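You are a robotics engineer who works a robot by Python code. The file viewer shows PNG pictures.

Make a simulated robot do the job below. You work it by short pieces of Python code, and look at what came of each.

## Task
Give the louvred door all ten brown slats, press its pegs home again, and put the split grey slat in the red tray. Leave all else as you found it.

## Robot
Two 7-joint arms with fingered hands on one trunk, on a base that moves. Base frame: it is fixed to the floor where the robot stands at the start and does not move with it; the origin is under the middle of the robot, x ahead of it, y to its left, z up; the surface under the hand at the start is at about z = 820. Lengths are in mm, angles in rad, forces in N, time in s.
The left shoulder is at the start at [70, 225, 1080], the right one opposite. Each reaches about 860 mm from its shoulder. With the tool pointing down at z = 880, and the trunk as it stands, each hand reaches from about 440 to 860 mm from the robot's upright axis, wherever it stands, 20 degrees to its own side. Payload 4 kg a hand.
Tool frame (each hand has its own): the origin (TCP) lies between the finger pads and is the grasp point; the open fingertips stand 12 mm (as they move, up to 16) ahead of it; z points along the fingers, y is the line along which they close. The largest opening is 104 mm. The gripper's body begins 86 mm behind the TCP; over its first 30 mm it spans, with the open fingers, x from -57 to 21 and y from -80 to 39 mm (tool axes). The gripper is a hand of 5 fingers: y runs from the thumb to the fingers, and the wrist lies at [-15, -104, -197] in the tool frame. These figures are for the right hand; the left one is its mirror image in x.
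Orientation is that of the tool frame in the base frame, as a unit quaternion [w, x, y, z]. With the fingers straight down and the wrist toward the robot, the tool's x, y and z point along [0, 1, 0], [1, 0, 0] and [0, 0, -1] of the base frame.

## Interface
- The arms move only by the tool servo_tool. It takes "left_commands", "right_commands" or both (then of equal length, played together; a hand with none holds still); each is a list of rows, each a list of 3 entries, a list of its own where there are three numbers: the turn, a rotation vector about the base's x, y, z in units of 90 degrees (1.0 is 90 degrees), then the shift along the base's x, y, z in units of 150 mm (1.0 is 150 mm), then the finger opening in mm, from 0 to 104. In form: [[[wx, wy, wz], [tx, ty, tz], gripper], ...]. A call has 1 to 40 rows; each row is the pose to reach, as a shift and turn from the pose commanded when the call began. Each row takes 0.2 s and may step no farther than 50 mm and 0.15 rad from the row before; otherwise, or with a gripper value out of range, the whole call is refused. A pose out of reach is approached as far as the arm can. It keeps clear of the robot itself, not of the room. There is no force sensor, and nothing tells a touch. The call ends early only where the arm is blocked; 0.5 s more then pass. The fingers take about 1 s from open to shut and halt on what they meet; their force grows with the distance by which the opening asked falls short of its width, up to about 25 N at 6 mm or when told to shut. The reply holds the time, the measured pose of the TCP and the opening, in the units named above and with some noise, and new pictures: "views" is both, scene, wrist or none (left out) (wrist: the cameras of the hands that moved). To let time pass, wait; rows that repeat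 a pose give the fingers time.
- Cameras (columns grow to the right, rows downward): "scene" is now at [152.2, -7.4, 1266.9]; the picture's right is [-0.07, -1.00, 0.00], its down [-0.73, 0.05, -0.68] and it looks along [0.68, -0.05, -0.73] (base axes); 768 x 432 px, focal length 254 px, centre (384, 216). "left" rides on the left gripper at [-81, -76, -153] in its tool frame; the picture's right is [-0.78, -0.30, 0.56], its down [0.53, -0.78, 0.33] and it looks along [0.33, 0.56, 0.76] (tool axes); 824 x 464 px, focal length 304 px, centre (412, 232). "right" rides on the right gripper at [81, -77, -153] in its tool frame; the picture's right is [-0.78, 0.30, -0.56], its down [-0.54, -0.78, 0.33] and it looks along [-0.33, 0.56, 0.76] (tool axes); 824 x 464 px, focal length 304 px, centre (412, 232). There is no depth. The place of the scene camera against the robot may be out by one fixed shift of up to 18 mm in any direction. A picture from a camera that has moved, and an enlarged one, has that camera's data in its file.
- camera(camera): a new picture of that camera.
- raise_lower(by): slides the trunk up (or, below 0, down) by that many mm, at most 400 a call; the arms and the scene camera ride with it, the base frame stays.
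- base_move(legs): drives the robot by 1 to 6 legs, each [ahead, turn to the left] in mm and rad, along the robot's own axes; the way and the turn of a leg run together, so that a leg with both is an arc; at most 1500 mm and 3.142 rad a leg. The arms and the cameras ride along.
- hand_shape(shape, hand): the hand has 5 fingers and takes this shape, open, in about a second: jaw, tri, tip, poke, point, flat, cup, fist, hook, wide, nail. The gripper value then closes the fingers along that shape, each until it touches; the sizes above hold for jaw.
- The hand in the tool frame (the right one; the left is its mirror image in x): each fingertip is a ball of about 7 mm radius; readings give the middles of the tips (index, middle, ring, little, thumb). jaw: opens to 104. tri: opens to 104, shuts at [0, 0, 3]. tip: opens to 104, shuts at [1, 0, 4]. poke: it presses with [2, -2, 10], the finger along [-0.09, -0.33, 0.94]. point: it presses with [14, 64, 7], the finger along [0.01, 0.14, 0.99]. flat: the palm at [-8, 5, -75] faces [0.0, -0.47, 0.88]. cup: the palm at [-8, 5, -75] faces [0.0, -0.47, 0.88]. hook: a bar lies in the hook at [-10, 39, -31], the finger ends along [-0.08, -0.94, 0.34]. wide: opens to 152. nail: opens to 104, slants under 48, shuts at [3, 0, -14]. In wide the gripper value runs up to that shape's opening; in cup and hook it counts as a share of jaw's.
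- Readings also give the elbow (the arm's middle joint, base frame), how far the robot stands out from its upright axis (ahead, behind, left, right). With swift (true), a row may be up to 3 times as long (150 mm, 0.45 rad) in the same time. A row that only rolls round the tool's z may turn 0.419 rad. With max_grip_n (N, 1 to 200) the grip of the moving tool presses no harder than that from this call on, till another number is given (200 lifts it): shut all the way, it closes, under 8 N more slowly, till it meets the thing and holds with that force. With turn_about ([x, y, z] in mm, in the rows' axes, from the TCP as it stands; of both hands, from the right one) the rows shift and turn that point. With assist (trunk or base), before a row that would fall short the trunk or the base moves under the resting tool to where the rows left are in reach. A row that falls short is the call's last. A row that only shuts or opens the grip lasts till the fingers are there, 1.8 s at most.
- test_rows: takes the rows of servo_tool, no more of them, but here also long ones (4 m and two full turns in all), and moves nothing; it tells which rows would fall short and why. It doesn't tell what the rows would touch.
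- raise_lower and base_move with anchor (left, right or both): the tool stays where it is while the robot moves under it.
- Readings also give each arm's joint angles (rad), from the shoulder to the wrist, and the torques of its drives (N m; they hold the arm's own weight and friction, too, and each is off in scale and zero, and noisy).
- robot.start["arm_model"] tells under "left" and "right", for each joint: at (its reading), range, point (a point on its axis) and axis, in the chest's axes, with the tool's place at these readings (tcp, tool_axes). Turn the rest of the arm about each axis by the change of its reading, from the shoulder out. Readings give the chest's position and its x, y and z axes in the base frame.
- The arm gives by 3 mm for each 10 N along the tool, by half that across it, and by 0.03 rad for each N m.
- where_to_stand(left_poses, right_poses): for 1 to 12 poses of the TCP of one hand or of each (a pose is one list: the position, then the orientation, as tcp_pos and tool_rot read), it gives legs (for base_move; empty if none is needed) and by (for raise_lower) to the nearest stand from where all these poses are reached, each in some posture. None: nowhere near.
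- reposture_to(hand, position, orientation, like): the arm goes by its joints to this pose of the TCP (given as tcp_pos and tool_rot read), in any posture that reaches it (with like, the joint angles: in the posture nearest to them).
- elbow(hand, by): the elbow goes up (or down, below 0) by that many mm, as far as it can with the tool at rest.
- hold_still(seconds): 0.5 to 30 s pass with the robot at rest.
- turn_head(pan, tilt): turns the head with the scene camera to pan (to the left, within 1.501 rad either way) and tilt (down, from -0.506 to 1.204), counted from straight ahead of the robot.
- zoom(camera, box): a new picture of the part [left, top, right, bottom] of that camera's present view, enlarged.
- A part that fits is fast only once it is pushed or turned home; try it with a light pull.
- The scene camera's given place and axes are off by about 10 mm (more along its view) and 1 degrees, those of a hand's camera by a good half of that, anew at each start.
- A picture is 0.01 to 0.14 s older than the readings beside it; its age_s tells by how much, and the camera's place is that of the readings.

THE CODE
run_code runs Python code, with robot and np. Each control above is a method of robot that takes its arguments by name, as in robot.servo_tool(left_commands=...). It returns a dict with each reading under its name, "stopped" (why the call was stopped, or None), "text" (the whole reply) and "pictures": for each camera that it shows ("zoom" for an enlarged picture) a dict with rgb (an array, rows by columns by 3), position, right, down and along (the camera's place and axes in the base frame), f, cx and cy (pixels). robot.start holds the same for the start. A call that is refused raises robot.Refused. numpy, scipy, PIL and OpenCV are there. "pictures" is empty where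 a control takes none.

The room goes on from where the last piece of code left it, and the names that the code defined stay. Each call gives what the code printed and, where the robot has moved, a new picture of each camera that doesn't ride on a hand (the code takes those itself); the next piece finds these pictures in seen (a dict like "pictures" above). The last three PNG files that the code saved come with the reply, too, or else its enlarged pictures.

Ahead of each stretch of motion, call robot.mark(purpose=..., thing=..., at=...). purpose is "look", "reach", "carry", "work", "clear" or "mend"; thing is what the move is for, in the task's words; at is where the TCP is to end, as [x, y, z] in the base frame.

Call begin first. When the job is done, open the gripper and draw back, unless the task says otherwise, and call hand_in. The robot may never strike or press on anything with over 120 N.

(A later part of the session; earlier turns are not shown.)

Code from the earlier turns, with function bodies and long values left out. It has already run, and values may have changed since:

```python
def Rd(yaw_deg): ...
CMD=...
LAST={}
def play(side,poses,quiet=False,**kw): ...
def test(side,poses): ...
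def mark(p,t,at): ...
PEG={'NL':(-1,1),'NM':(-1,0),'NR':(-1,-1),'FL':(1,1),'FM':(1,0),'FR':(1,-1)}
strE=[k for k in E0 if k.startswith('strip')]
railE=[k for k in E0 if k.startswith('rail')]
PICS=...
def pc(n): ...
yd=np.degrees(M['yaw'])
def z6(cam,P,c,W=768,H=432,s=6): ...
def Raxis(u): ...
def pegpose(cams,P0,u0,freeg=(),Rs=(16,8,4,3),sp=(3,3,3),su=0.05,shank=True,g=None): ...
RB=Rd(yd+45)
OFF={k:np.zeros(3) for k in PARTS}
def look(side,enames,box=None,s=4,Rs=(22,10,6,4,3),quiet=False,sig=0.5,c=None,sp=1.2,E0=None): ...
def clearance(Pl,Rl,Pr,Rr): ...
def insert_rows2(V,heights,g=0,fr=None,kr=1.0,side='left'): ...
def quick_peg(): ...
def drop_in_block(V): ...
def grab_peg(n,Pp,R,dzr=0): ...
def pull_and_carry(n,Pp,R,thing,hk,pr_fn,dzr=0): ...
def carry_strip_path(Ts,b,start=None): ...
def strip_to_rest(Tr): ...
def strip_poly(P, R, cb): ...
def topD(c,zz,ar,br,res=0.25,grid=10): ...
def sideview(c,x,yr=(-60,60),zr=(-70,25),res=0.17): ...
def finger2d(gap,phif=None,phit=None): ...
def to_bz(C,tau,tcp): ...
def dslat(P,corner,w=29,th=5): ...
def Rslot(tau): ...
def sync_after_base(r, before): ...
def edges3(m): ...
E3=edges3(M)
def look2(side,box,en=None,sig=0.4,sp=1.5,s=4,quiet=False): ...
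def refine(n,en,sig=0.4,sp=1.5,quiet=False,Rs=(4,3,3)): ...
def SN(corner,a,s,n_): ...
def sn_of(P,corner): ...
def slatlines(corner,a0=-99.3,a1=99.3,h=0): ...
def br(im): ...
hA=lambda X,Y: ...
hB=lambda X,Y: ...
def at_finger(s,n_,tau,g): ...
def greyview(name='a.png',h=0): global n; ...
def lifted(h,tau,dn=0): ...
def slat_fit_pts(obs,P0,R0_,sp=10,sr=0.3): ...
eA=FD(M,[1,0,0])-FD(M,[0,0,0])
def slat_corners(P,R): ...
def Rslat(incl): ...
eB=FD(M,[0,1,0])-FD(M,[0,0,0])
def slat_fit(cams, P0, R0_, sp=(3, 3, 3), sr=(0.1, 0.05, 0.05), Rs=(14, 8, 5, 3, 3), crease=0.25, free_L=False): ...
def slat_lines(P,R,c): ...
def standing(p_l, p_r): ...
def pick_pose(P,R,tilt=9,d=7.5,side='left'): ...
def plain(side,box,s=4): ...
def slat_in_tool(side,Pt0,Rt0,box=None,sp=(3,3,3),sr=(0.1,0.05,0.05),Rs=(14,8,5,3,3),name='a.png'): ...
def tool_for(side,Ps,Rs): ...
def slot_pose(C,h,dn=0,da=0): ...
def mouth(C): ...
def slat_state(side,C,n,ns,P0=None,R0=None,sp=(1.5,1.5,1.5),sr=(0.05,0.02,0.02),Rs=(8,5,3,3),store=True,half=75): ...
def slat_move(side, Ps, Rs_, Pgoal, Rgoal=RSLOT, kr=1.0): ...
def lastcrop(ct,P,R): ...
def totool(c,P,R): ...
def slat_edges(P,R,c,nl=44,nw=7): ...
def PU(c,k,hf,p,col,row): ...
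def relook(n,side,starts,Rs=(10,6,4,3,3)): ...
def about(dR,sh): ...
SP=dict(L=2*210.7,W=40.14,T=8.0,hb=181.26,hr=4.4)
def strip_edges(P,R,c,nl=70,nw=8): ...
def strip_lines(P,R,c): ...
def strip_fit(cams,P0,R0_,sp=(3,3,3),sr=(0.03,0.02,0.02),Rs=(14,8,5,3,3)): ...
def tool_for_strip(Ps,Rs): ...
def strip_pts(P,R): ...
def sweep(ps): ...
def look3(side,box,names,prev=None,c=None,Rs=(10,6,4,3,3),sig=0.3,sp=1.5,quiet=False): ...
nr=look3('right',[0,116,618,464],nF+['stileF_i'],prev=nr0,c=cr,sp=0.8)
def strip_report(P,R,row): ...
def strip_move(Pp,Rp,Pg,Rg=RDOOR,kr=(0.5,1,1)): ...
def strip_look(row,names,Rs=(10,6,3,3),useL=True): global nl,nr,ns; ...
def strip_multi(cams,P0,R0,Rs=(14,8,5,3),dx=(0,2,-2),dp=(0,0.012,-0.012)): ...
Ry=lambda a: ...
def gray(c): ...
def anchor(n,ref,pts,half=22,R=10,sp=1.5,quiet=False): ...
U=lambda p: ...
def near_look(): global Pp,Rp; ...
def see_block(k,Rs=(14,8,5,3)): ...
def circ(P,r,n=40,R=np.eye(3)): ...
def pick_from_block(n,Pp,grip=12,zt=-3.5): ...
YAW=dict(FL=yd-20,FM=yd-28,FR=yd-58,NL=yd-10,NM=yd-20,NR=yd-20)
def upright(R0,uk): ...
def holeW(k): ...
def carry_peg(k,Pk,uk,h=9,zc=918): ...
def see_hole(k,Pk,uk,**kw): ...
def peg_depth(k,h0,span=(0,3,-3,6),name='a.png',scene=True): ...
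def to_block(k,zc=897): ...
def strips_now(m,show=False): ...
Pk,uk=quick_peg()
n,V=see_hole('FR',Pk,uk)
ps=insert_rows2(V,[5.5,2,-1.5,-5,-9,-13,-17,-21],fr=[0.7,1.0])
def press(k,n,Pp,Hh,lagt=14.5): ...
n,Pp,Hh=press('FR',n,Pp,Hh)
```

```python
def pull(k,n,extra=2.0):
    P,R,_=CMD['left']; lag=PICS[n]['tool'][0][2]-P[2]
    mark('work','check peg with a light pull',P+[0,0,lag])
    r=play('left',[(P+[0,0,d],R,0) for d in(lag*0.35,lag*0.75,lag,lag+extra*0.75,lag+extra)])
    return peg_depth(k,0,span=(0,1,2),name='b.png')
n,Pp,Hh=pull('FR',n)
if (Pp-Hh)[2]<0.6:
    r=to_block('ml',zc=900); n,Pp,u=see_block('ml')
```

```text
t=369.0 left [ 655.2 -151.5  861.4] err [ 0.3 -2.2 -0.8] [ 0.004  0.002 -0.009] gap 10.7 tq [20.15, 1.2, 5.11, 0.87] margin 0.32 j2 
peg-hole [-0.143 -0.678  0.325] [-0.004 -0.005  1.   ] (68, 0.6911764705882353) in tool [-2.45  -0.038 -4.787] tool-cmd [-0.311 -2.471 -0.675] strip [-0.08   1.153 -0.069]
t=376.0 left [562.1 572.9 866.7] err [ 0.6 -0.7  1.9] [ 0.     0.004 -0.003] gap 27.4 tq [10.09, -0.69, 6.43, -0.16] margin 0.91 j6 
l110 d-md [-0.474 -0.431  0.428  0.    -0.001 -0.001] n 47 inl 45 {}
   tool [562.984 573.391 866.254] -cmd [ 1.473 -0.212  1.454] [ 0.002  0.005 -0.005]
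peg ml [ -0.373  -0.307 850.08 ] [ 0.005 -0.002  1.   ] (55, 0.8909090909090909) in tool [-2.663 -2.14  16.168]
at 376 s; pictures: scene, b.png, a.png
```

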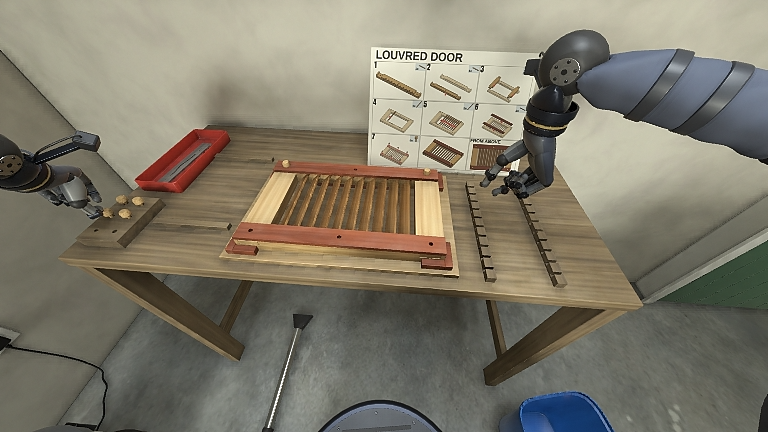

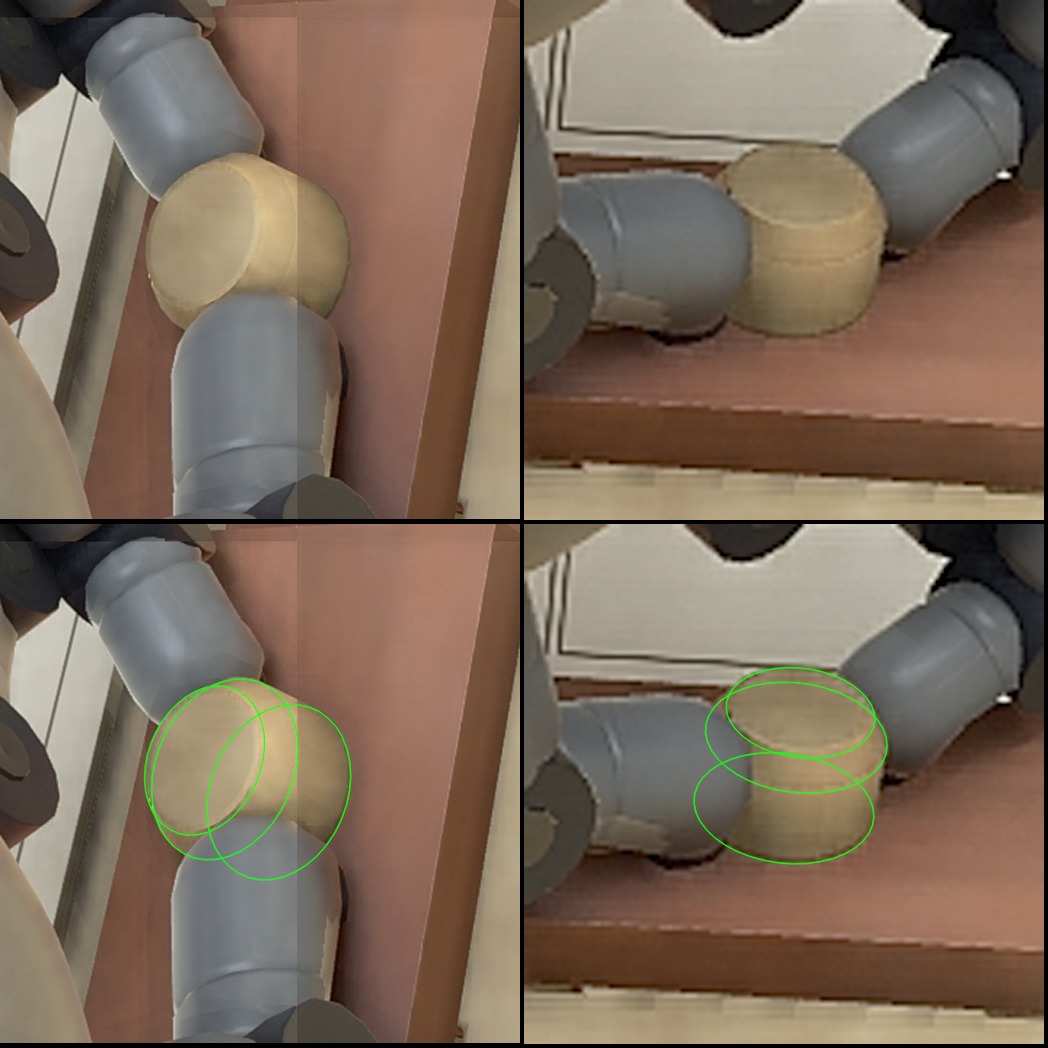

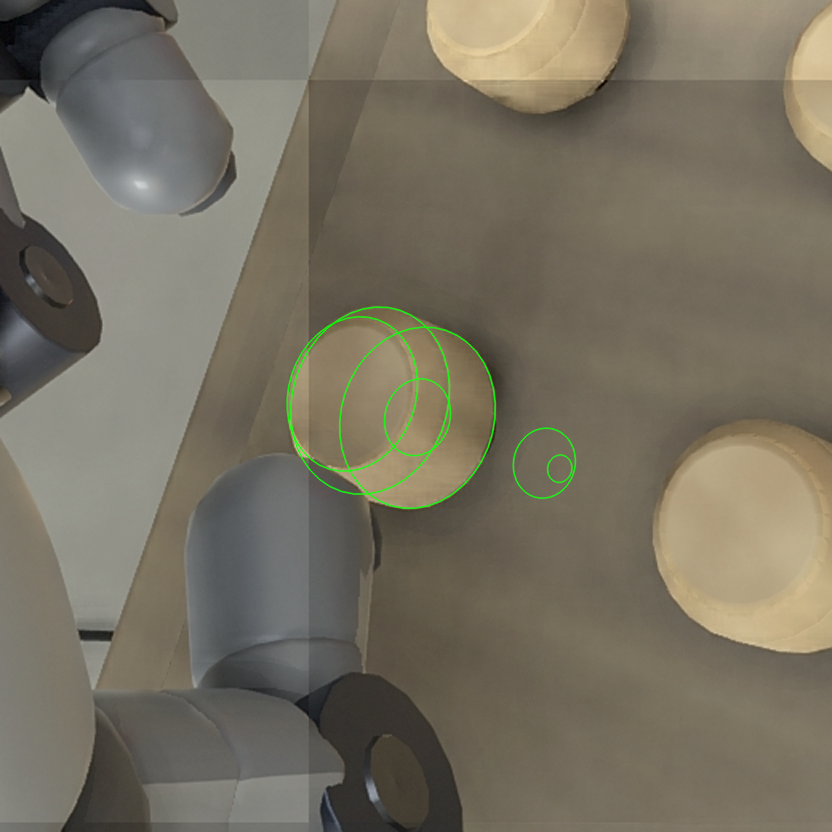

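```python
print(LAST['left_fingertips'])
def fetch(k,n,Pp):
    Tq=pick_from_block(n,Pp,zt=-3.2)
    mark('carry','peg',holeW(k)+[0,0,-3])
    r=play('left',[(Tq+[0,0,h],RB,0) for h in(3,9,17,26,34,38)])
    return quick_peg()
OFF['stripF']=np.array([0.0,1.0,0.15])
Pk,uk=fetch('FM',n,Pp)
if -7<Pk[2]<-2 and abs(uk[2])>0.99:
    r=carry_peg('FM',Pk,uk); n,V=see_hole('FM',Pk,uk)
```

```text
[[-2.2, 20.8, -14.2], [9.6, -4.3, -47.4], [24.7, -6.4, -55.9], [37.3, -8.1, -62.2], [-2.2, -20.7, -15.1]]
shift [ -0.767  -0.302 -19.562]
t=378.7 left [559.7 573.1 847.3] err [-1.  -0.2  2.1] [ 0.     0.004 -0.003] gap 11.7 tq [10.27, 0.45, 6.77, -0.27] margin 0.95 j3 
tips [ -2.6  12.8 -13.8] [ -3.2 -15.3 -15. ]
t=380.4 left [561.2 572.9 884.9] err [ 0.5 -0.4  1.7] [ 0.     0.004 -0.003] gap 11.6 tq [10.77, 0.44, 7.0, -0.09] margin 0.86 j6 
in tool (array([-4.297, -0.333, -5.051]), array([-0.023,  0.017, -1.   ]), (61, 0.8688524590163934))
t=384.5 left [680.8  29.5 902.3] err [-0.1 -1.   1.9] [ 0.002 -0.002 -0.004] gap 11.5 tq [18.81, 0.52, 6.28, 0.02] margin 0.78 j2 
l111 d-md [-0.08  -0.148  0.941  0.     0.002 -0.002] n 110 inl 108 {'railL': [-0.0, 0.1, -0.1], 'railR': [-0.2, 0.1, -0.0], 'stripF': [-0.1, 1.1, 0.0], 'stripN': [-0.1, -0.4, -0.1]}
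   tool [680.873  27.95  902.269] -cmd [ 0.008 -2.585  1.861] [-0.001 -0.002 -0.006]
tip-hole [ 0.435 -2.135 10.739] axis [-0.006  0.001  1.   ] in tool [-4.272 -0.277 -4.809] [-0.026  0.013 -1.   ] (158, 0.7278481012658228) hole r 4.47 q 1.00 ('scene q 0.97', array([0.38 , 1.099, 0.   ]))
at 384 s; pictures: scene, a.png
```

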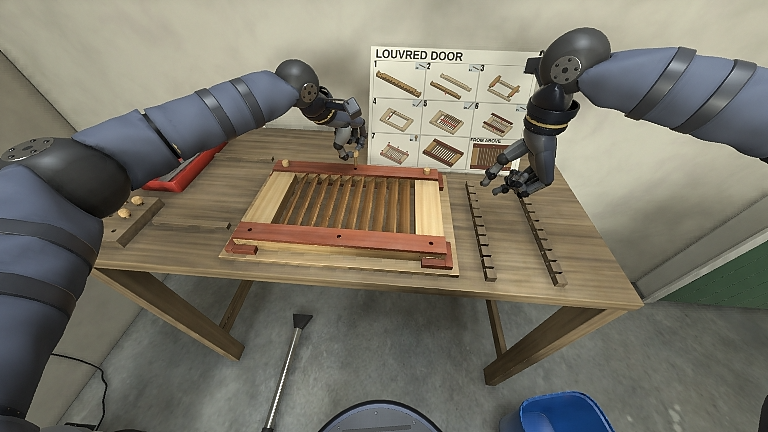

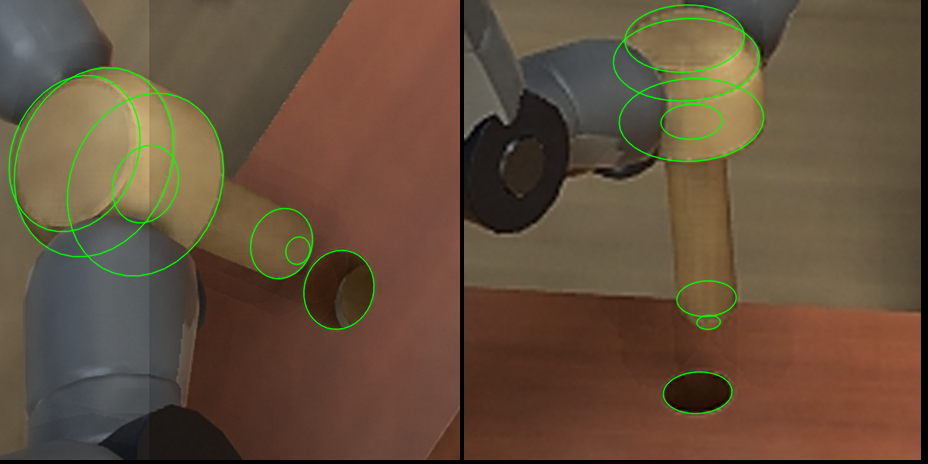

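```python
V['H']=V['H']-eB*0.3
mark('work','peg into its hole',V['H']-[0,0,5])
ps=insert_rows2(V,[7,3,-1,-5,-9,-12.5,-16,-19],fr=[0.6,1.0])
r=play('left',ps)
n,Pp,Hh=peg_depth('FM',12.4,span=(0,3,-3,6,9))
```

```text
t=386.3 left [680.3  31.9 874.2] err [-0.2 -0.5  3.5] [ 0.001 -0.002 -0.001] gap 11.7 tq [15.98, -0.12, 4.96, 0.2] margin 0.78 j2 
peg-hole [ 0.602 -0.058 13.651] [0.002 0.003 1.   ] (76, 0.6447368421052632) in tool [-4.452 -0.21  -5.222] tool-cmd [ 0.895 -1.696  3.803] strip [-0.035  1.     0.134]
at 386 s; pictures: scene, a.png
```

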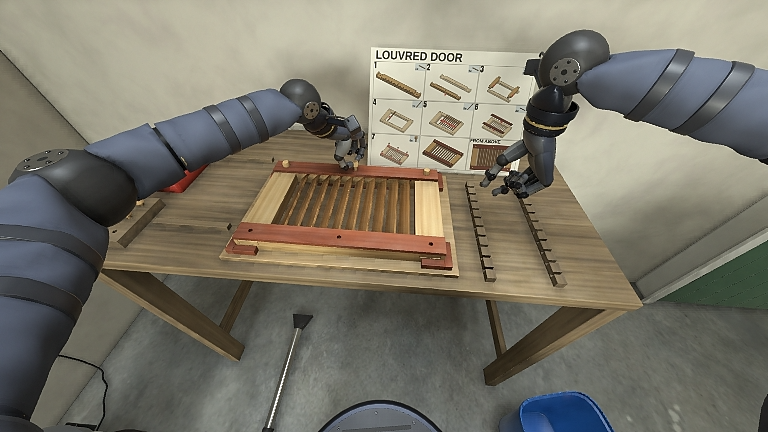

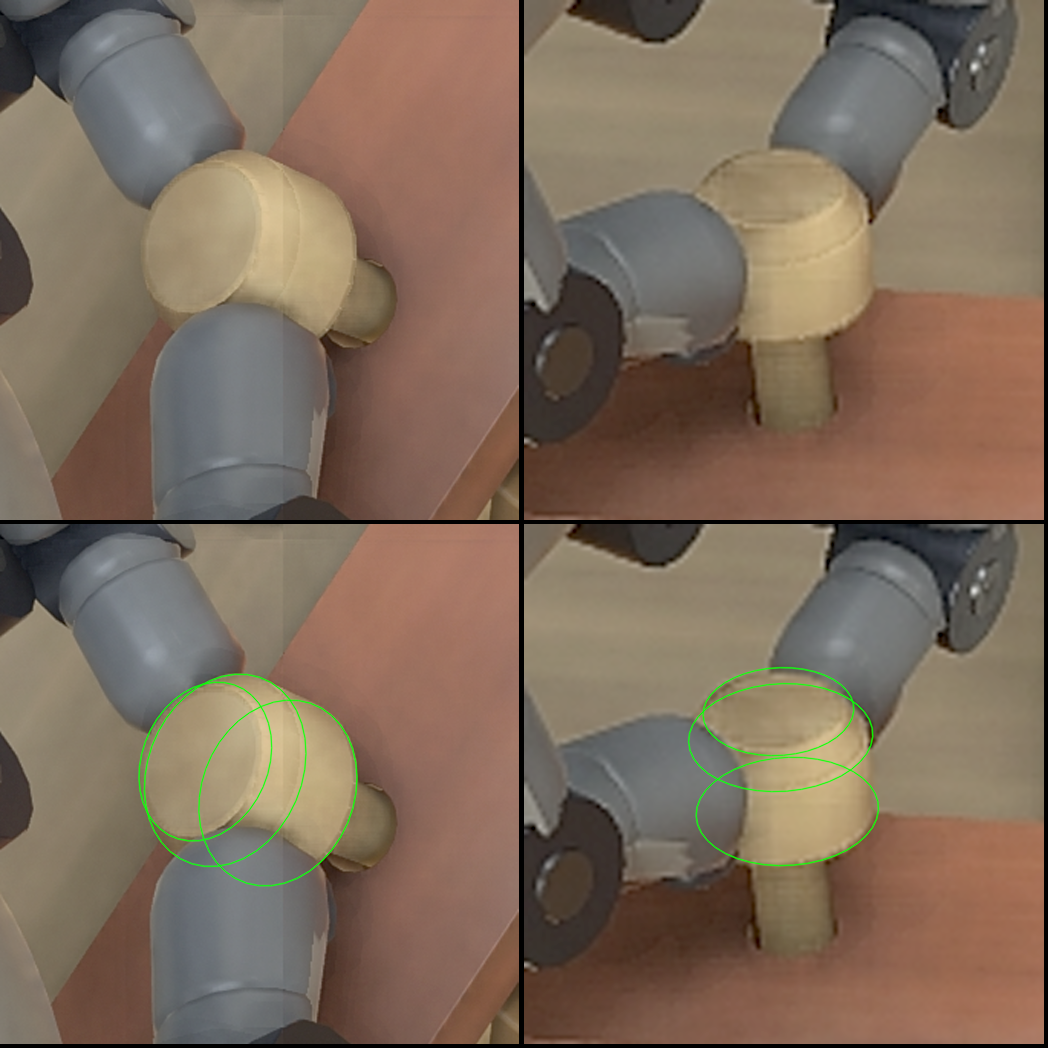

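```python
n,Pp,Hh=press('FM',n,Pp,Hh,lagt=15.5)
if (Pp-Hh)[2]<0.5: n,Pp,Hh=pull('FM',n,extra=1.5)
```

```text
t=388.3 left [680.9  31.1 861.8] err [ 0.4 -1.3 16.5] [-0.007 -0.013 -0.003] gap 12.5 tq [5.96, -0.34, -0.89, 0.18] margin 0.78 j2 
D 25.3 tips [ -3.6  12.5 -13.9] [ -1.7 -14.8 -15.7]
peg-hole [ 0.186 -0.457  0.16 ] [ 0.001 -0.006  1.   ] (75, 0.6533333333333333) in tool [-4.062  0.322 -5.436] tool-cmd [-0.116 -2.132 15.553] strip [-0.033  1.     0.235]
t=389.7 left [681.2  31.  862.2] err [ 0.7 -1.4 -0.2] [ 0.002 -0.001 -0.006] gap 10.6 tq [19.63, 1.69, 7.18, -0.51] margin 0.78 j2 
peg-hole [ 0.277 -0.201  0.22 ] [ 0.002 -0.006  1.   ] (76, 0.631578947368421) in tool [-3.892  0.334 -3.625] tool-cmd [-0.159 -1.911  0.102] strip [ 0.003  1.    -0.045]
at 390 s; pictures: scene, a.png, b.png
```

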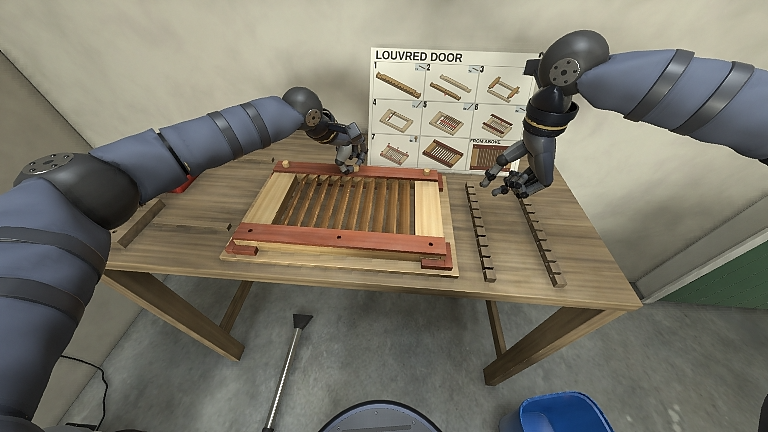

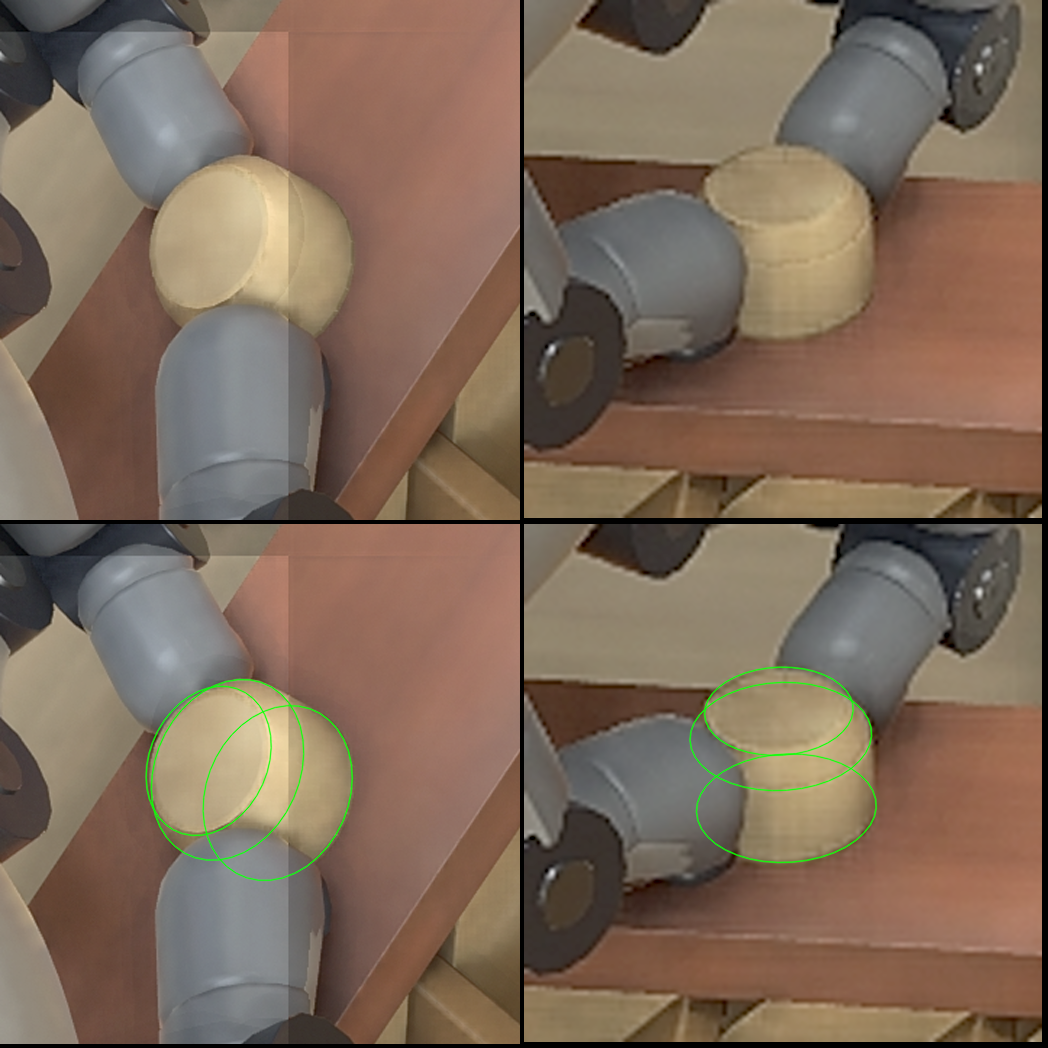

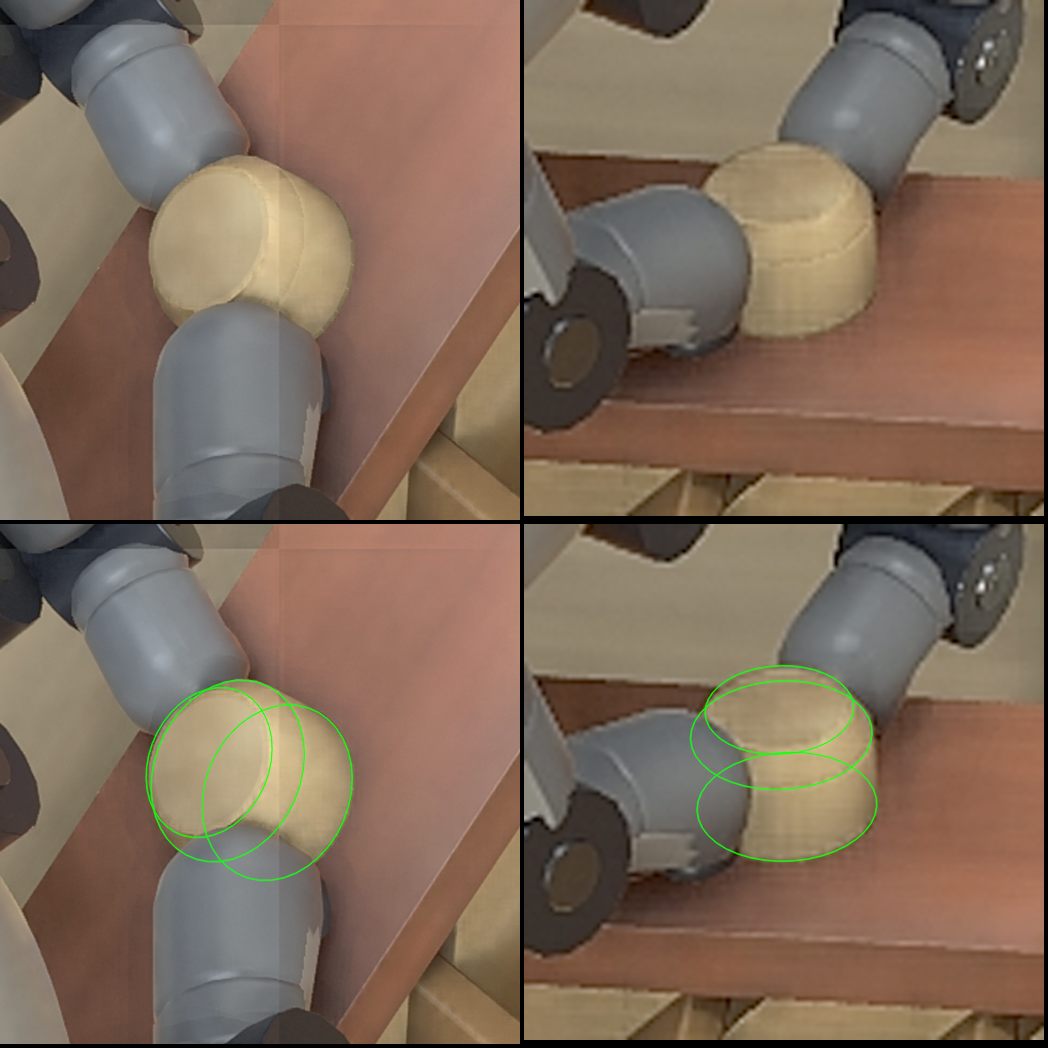

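```python
r=to_block('mr',zc=900); n,Pp,u=see_block('mr')
m=look('scene',strE+railE,[192,108,576,324],E0=E3); ST_=strips_now(m)
YAW['NL']=yd-20
it=PICS[n]['tool'][1].T@(Pp-PICS[n]['tool'][0])
if np.linalg.norm(it-[-2.7,-1.3,16.5])<3:
    Pk,uk=fetch('NL',n,Pp)
    if -7<Pk[2]<-2 and abs(uk[2])>0.99:
        r=carry_peg('NL',Pk,uk); n,V=see_hole('NL',Pk,uk)
```

```text
t=395.8 left [554.7 534.2 865.9] err [-1.1  0.4  1.1] [-0.004  0.002 -0.001] gap 26.7 tq [9.81, 0.17, 6.7, 0.15] margin 0.84 j6 
l118 d-md [ 0.408 -1.478  0.549  0.002  0.001  0.002] n 41 inl 40 {}
   tool [556.311 533.458 866.686] -cmd [ 0.487 -0.387  1.886] [-0.001  0.002 -0.007]
peg mr [  0.006  -0.816 850.127] [-0.    -0.006  1.   ] (60, 0.9166666666666666) in tool [-3.673 -1.324 16.561]
s119 d-md [-0.568 -0.392  0.178 -0.001  0.001  0.   ] n 340 inl 335 {'railL': [-0.0, 0.2, 0.1], 'railR': [-0.2, -0.1, 0.4], 'stripF': [0.0, 1.3, 0.3], 'stripN': [-0.2, -0.6, -0.8]}
[(201, 150)] holes L,M,R (da,db,dz): [-0.91  1.03  0.21] [-0.76  1.03  0.2 ] [-0.61  1.03  0.19] roll -0.000
[(204, 198)] holes L,M,R (da,db,dz): [ 1.06 -0.52 -0.05] [ 0.2  -0.52 -0.08] [-0.67 -0.52 -0.11] roll -0.000
shift [  0.543  -0.674 -19.99 ]
t=398.9 left [556.5 533.  845.9] err [ 0.1 -0.2  1.1] [-0.004  0.002 -0.001] gap 11.9 tq [10.33, 0.73, 7.0, -0.21] margin 0.89 j6 
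tips [ -3.8  13.4 -12.7] [ -3.  -14.8 -15. ]
t=400.5 left [557.  533.6 884.6] err [0.6 0.4 1.8] [-0.004  0.002 -0.001] gap 11.4 tq [10.86, -0.71, 7.02, -0.44] margin 0.80 j6 
in tool (array([-3.252, -0.541, -5.679]), array([ 0.015,  0.052, -0.999]), (87, 0.8390804597701149))
t=403.9 left [486.8 237.2 899.6] err [-0.5 -2.1 -0.1] [0.005 0.002 0.001] gap 11.1 tq [9.47, -0.95, 6.46, -0.49] margin 0.33 j4 
l120 d-md [-0.997  0.285  0.243 -0.001  0.001 -0.   ] n 155 inl 151 {'railL': [-0.0, -0.1, 0.5], 'railR': [-0.2, 0.1, 0.1], 'stripF': [-0.1, 1.0, 0.3], 'stripN': [-0.1, -0.3, -0.8]}
   tool [486.53  237.975 899.984] -cmd [-0.726 -1.339  0.279] [ 0.005  0.001 -0.003]
tip-hole [-1.366 -1.266  8.661] axis [ 0.015 -0.002  1.   ] in tool [-2.646  0.354 -4.326] [ 0.024  0.062 -0.998] (171, 0.8245614035087719) hole r 4.46 q 0.89 ('scene q 0.97', array([0.136, 0.74 , 0.   ]))
at 404 s; pictures: scene, a.png
```

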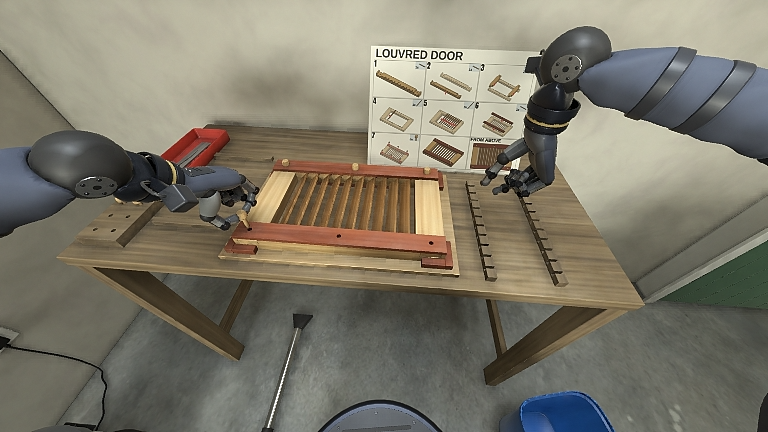

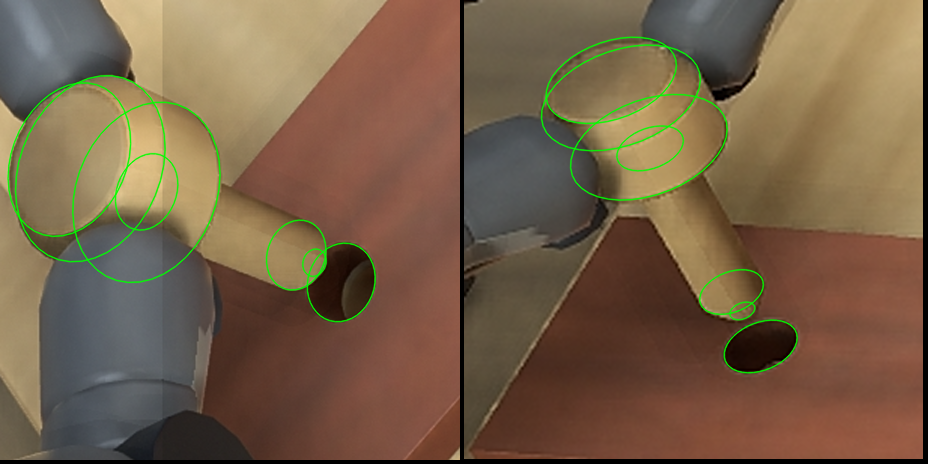

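```python
V['H']=V['H']-eA*0.5+eB*0.25
mark('work','peg into its hole',V['H']-[0,0,5])
ps=insert_rows2(V,[5.5,2,-1.5,-5,-8.5,-12,-15.5,-19],fr=[0.7,1.0])
r=play('left',ps)
n,Pp,Hh=peg_depth('NL',12.4,span=(0,3,-3,6,9))
```

```text
t=405.9 left [487.7 240.9 875.2] err [-0.1 -0.   3.1] [0.007 0.005 0.002] gap 11.7 tq [8.13, -1.24, 5.13, 0.01] margin 0.32 j4 
peg-hole [-0.261  0.657 15.233] [0.    0.001 1.   ] (82, 0.7439024390243902) in tool [-4.023 -0.419 -5.706] tool-cmd [-0.231 -0.318  2.829] strip [ 0.138 -0.407 -0.763]
at 406 s; pictures: scene, a.png
```

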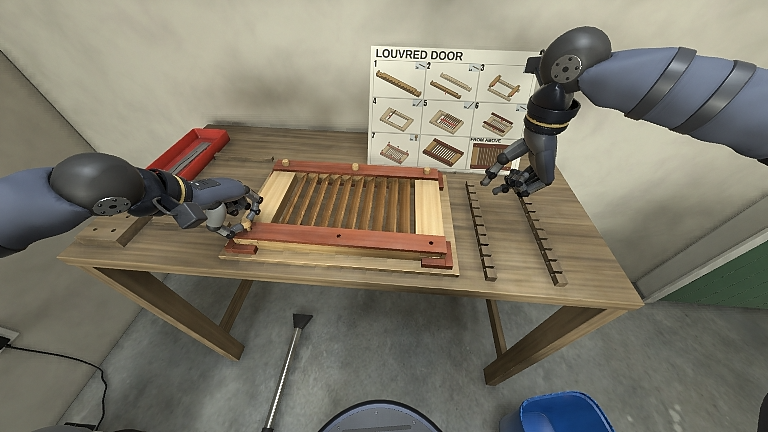

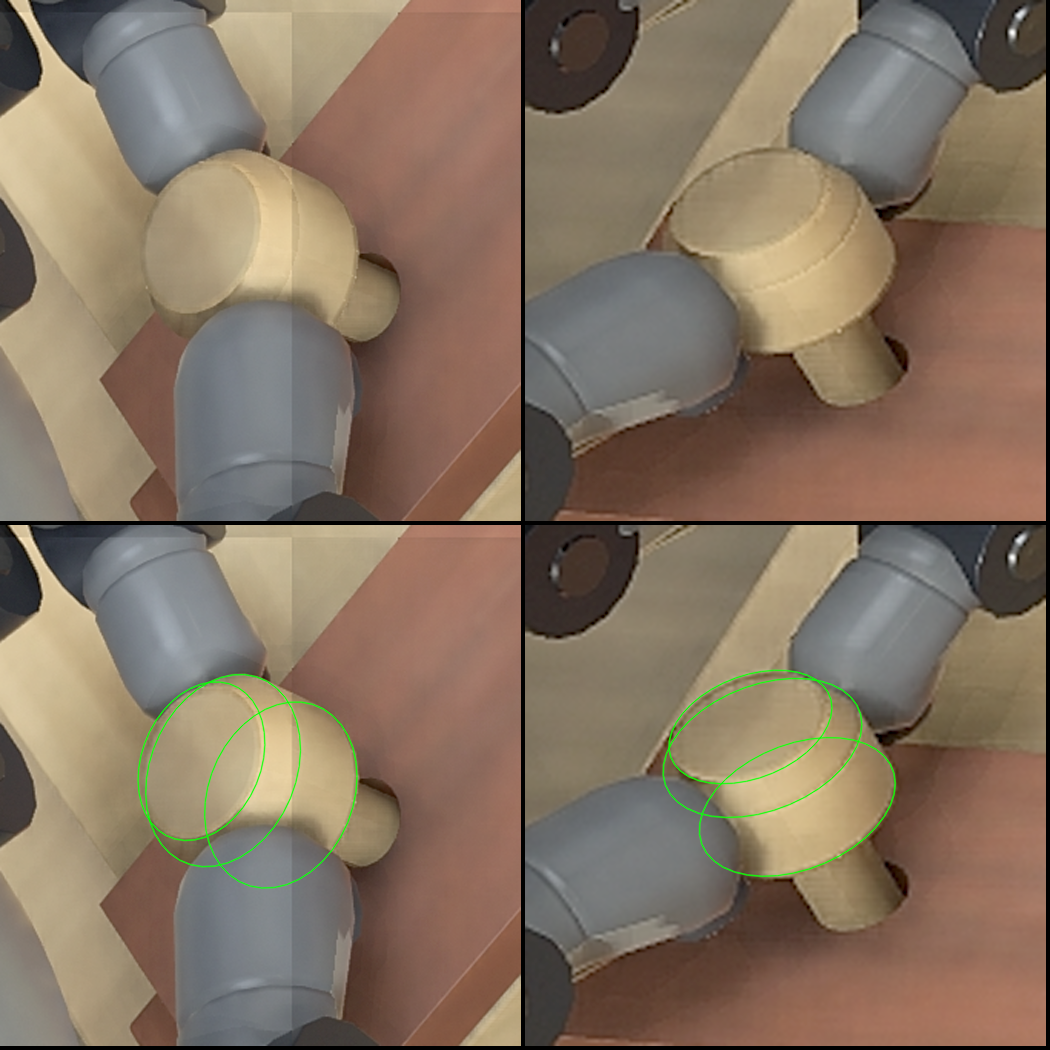

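```python
n,Pp,Hh=press('NL',n,Pp,Hh,lagt=11.5); print(Pp[2],Hh[2])
```

```text
t=408.1 left [488.4 239.5 861.3] err [ 0.6 -1.4 13.1] [ 0.002 -0.007 -0.001] gap 11.9 tq [1.87, -1.85, -0.4, 0.11] margin 0.33 j4 
D 23.9 tips [ -3.3  12.8 -14.3] [ -4.2 -14.8 -15.7]
peg-hole [0.362 0.468 0.82 ] [ 0.003 -0.004  1.   ] (80, 0.775) in tool [-3.511 -0.056 -5.961] tool-cmd [-0.133 -0.989 12.196] strip [ 0.136 -0.599 -0.611]
866.2093882937124 865.3893705942802
at 408 s; pictures: scene, a.png
```

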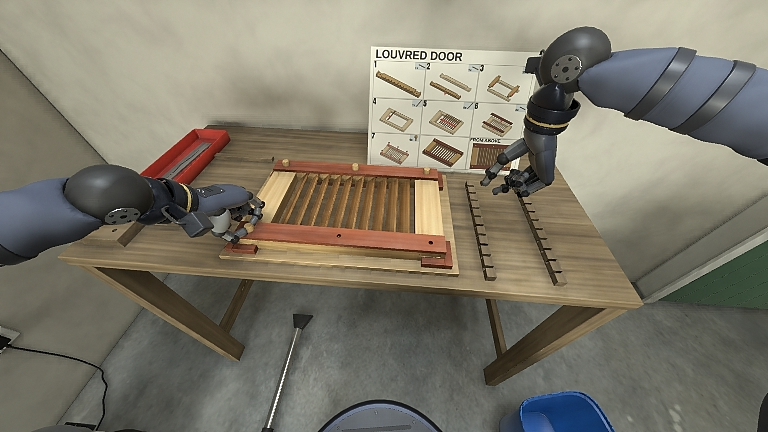

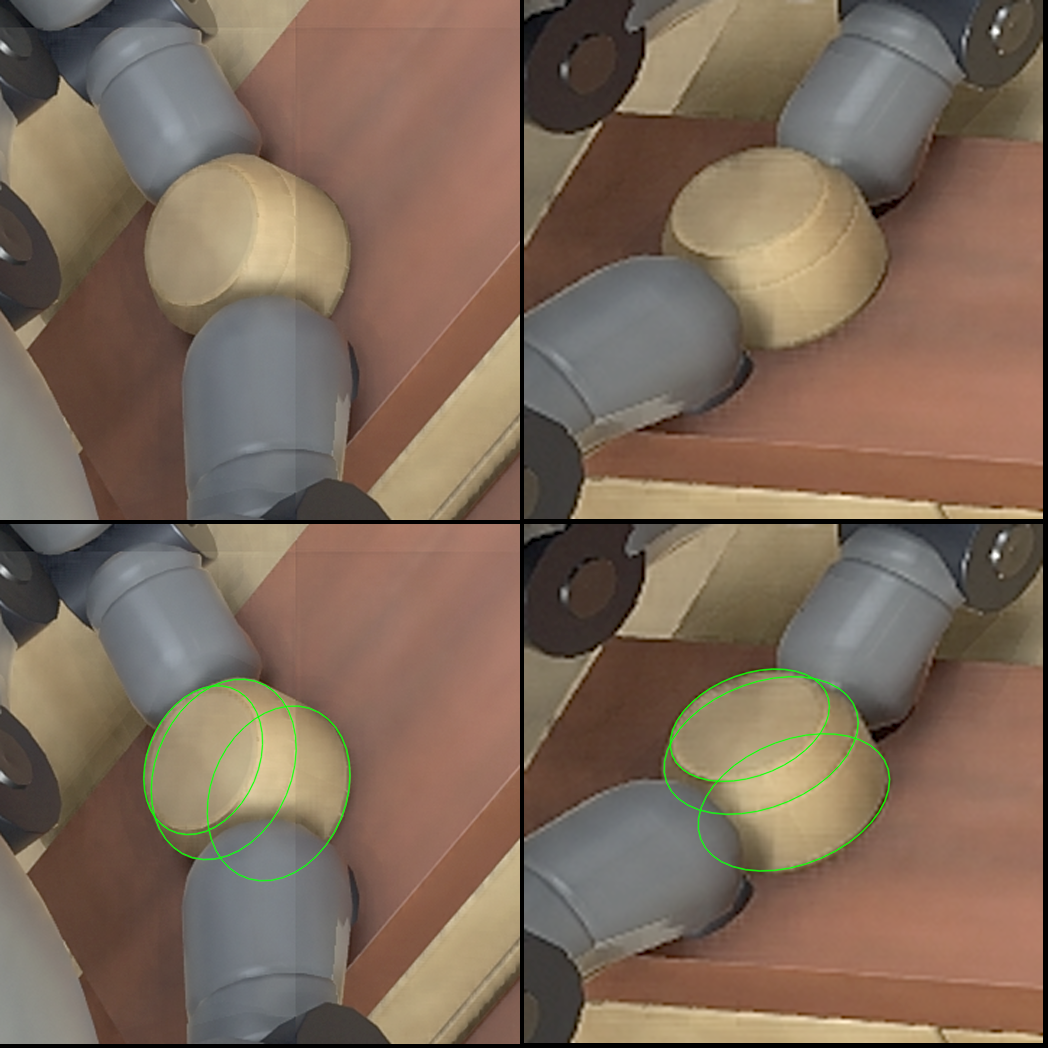

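```python
def gap_fine(k,n=None,Pp=None,use_left=True,use_right=False,name='c.png'):
    row=1 if k[0]=='F' else -1; cams=[]
    m=look('scene',strE+railE,[192,108,576,324],E0=E3,quiet=True); cS=pc(m); cams.append(cS)
    if use_left: cams.append(pc(n))
    if use_right: cams.append(pc(nr))
    for c in cams: c['keep']=lambda Q:(Q[:,2]>-1)
    Ps_,Rs_,q,sd=strip_fit(cams,*ST_[row],sp=(1,1,0.6),sr=(0.003,0.002,0.005),Rs=(6,3,3)); strip_report(Ps_,Rs_,row)
    Hh=Ps_+Rs_@[PEG[k][1]*SP['hb'],0,0]; pcs=[z6('scene',Hh+[0,0,8],cS)]+cams[1:]
    Pp,u,_,q2=pegpose(pcs,Hh,Rs_[:,2],sp=(0.5,0.5,2),su=0.003,shank=False,Rs=(5,3,3))
    print(k,'gap',np.round(Rs_.T@(Pp-Hh),2),q,q2)
    return Pp,Hh
gap_fine('NL',n)
```

```text
holes L,M,R (da,db,dz): [ 1.57 -0.41 -0.09] [ 0.64 -0.41 -0.24] [-0.28 -0.4  -0.4 ] roll -0.001
NL gap [ 0.46  0.45 -0.1 ] [(129, 113), (54, 44)] (79, 0.8227848101265823)
at 408 s; pictures: 2115_zoom.png, 2116_zoom.png, 2117_zoom.png
```

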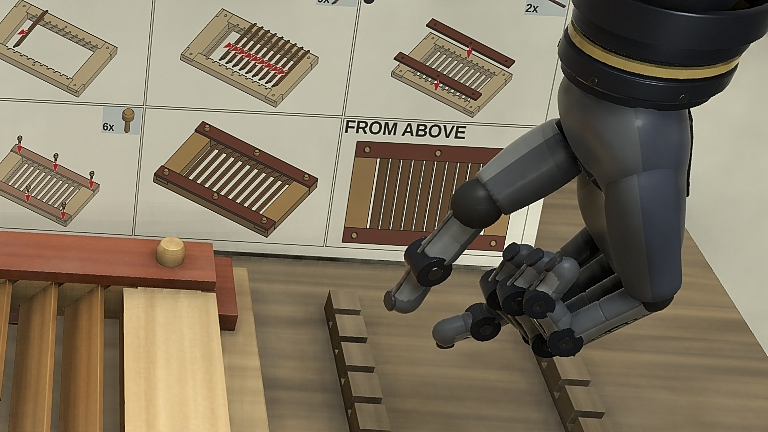

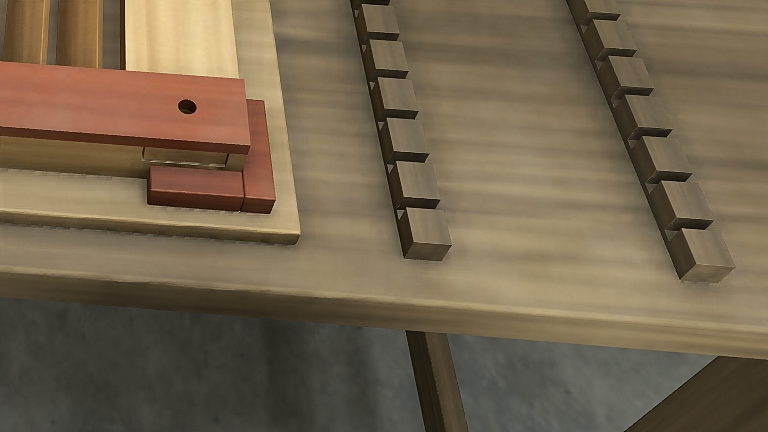

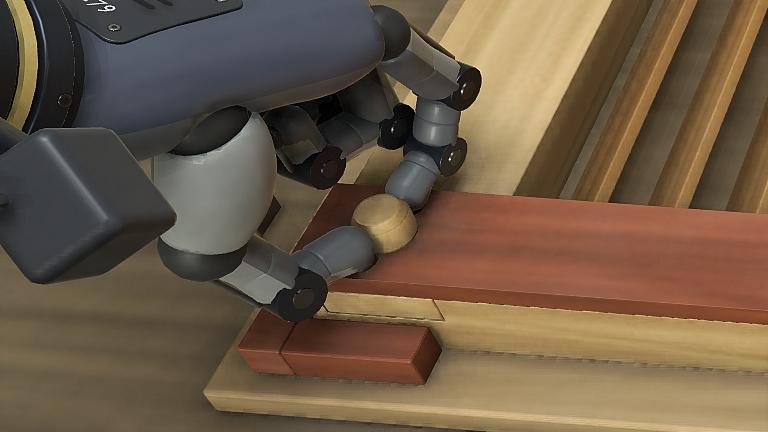

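```python
n,Pp,Hh=pull('NL',n,extra=1.3); Pp,Hh=gap_fine('NL',n)
if (Pp-Hh)[2]<0.5:
    r=to_block('fl',zc=900); n,Pp,u=see_block('fl')
    m=look('scene',strE+railE,[192,108,576,324],E0=E3); ST_=strips_now(m)
    it=PICS[n]['tool'][1].T@(Pp-PICS[n]['tool'][0])
    Rh=Rd(YAW['NR']); print('clearance at NR',clearance(holeW('NR')+[0,0,30],Rh,*CMD['right'][:2]),clearance(holeW('NR'),Rh,*CMD['right'][:2]),clearance(holeW('NR')+[0,0,30],Rd(yd-40),*CMD['right'][:2]))
```

```text
t=409.3 left [487.8 240.6 863.1] err [ 0.  -0.3  1.4] [0.005 0.004 0.002] gap 10.5 tq [10.12, 0.19, 7.0, -0.23] margin 0.32 j4 
peg-hole [0.271 0.416 0.584] [ 0.002 -0.003  1.   ] (80, 0.8) in tool [-3.323 -0.265 -4.907] tool-cmd [-0.509 -1.167 -0.382] strip [-0.129 -0.522 -0.503]
holes L,M,R (da,db,dz): [ 1.08 -0.39 -0.06] [ 0.42 -0.39 -0.22] [-0.24 -0.39 -0.38] roll -0.002
NL gap [ 0.42  0.42 -0.13] [(128, 109), (54, 49)] (79, 0.810126582278481)
t=414.9 left [600.7 568.3 865.4] err [-0.6  0.4  0.6] [ 0.     0.004 -0.007] gap 27.7 tq [11.83, 0.4, 6.64, -0.1] margin 0.92 j6 
l129 d-md [-0.455 -0.796  0.353  0.    -0.001 -0.001] n 34 inl 34 {}
   tool [603.157 567.377 866.083] -cmd [ 1.892 -0.54   1.283] [-0.002  0.005 -0.01 ]
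peg fl [  0.52   -0.626 850.196] [ 0.006 -0.003  1.   ] (58, 0.8448275862068966) in tool [-2.962 -1.82  15.892]
s130 d-md [-0.583 -0.418  0.17  -0.001  0.001  0.   ] n 340 inl 335 {'railL': [0.0, 0.2, 0.1], 'railR': [-0.2, -0.1, 0.4], 'stripF': [0.1, 1.3, 0.3], 'stripN': [-0.2, -0.6, -0.6]}
[(201, 147)] holes L,M,R (da,db,dz): [-0.84  1.07  0.21] [-0.71  1.07  0.2 ] [-0.58  1.07  0.19] roll -0.000
[(203, 189)] holes L,M,R (da,db,dz): [ 0.88 -0.74 -0.09] [ 0.16 -0.73 -0.09] [-0.57 -0.73 -0.09] roll -0.000
clearance at NR 79.49968785168245 83.18942264795075 80.17837956498754
at 415 s; pictures: scene, b.png, a.png
```

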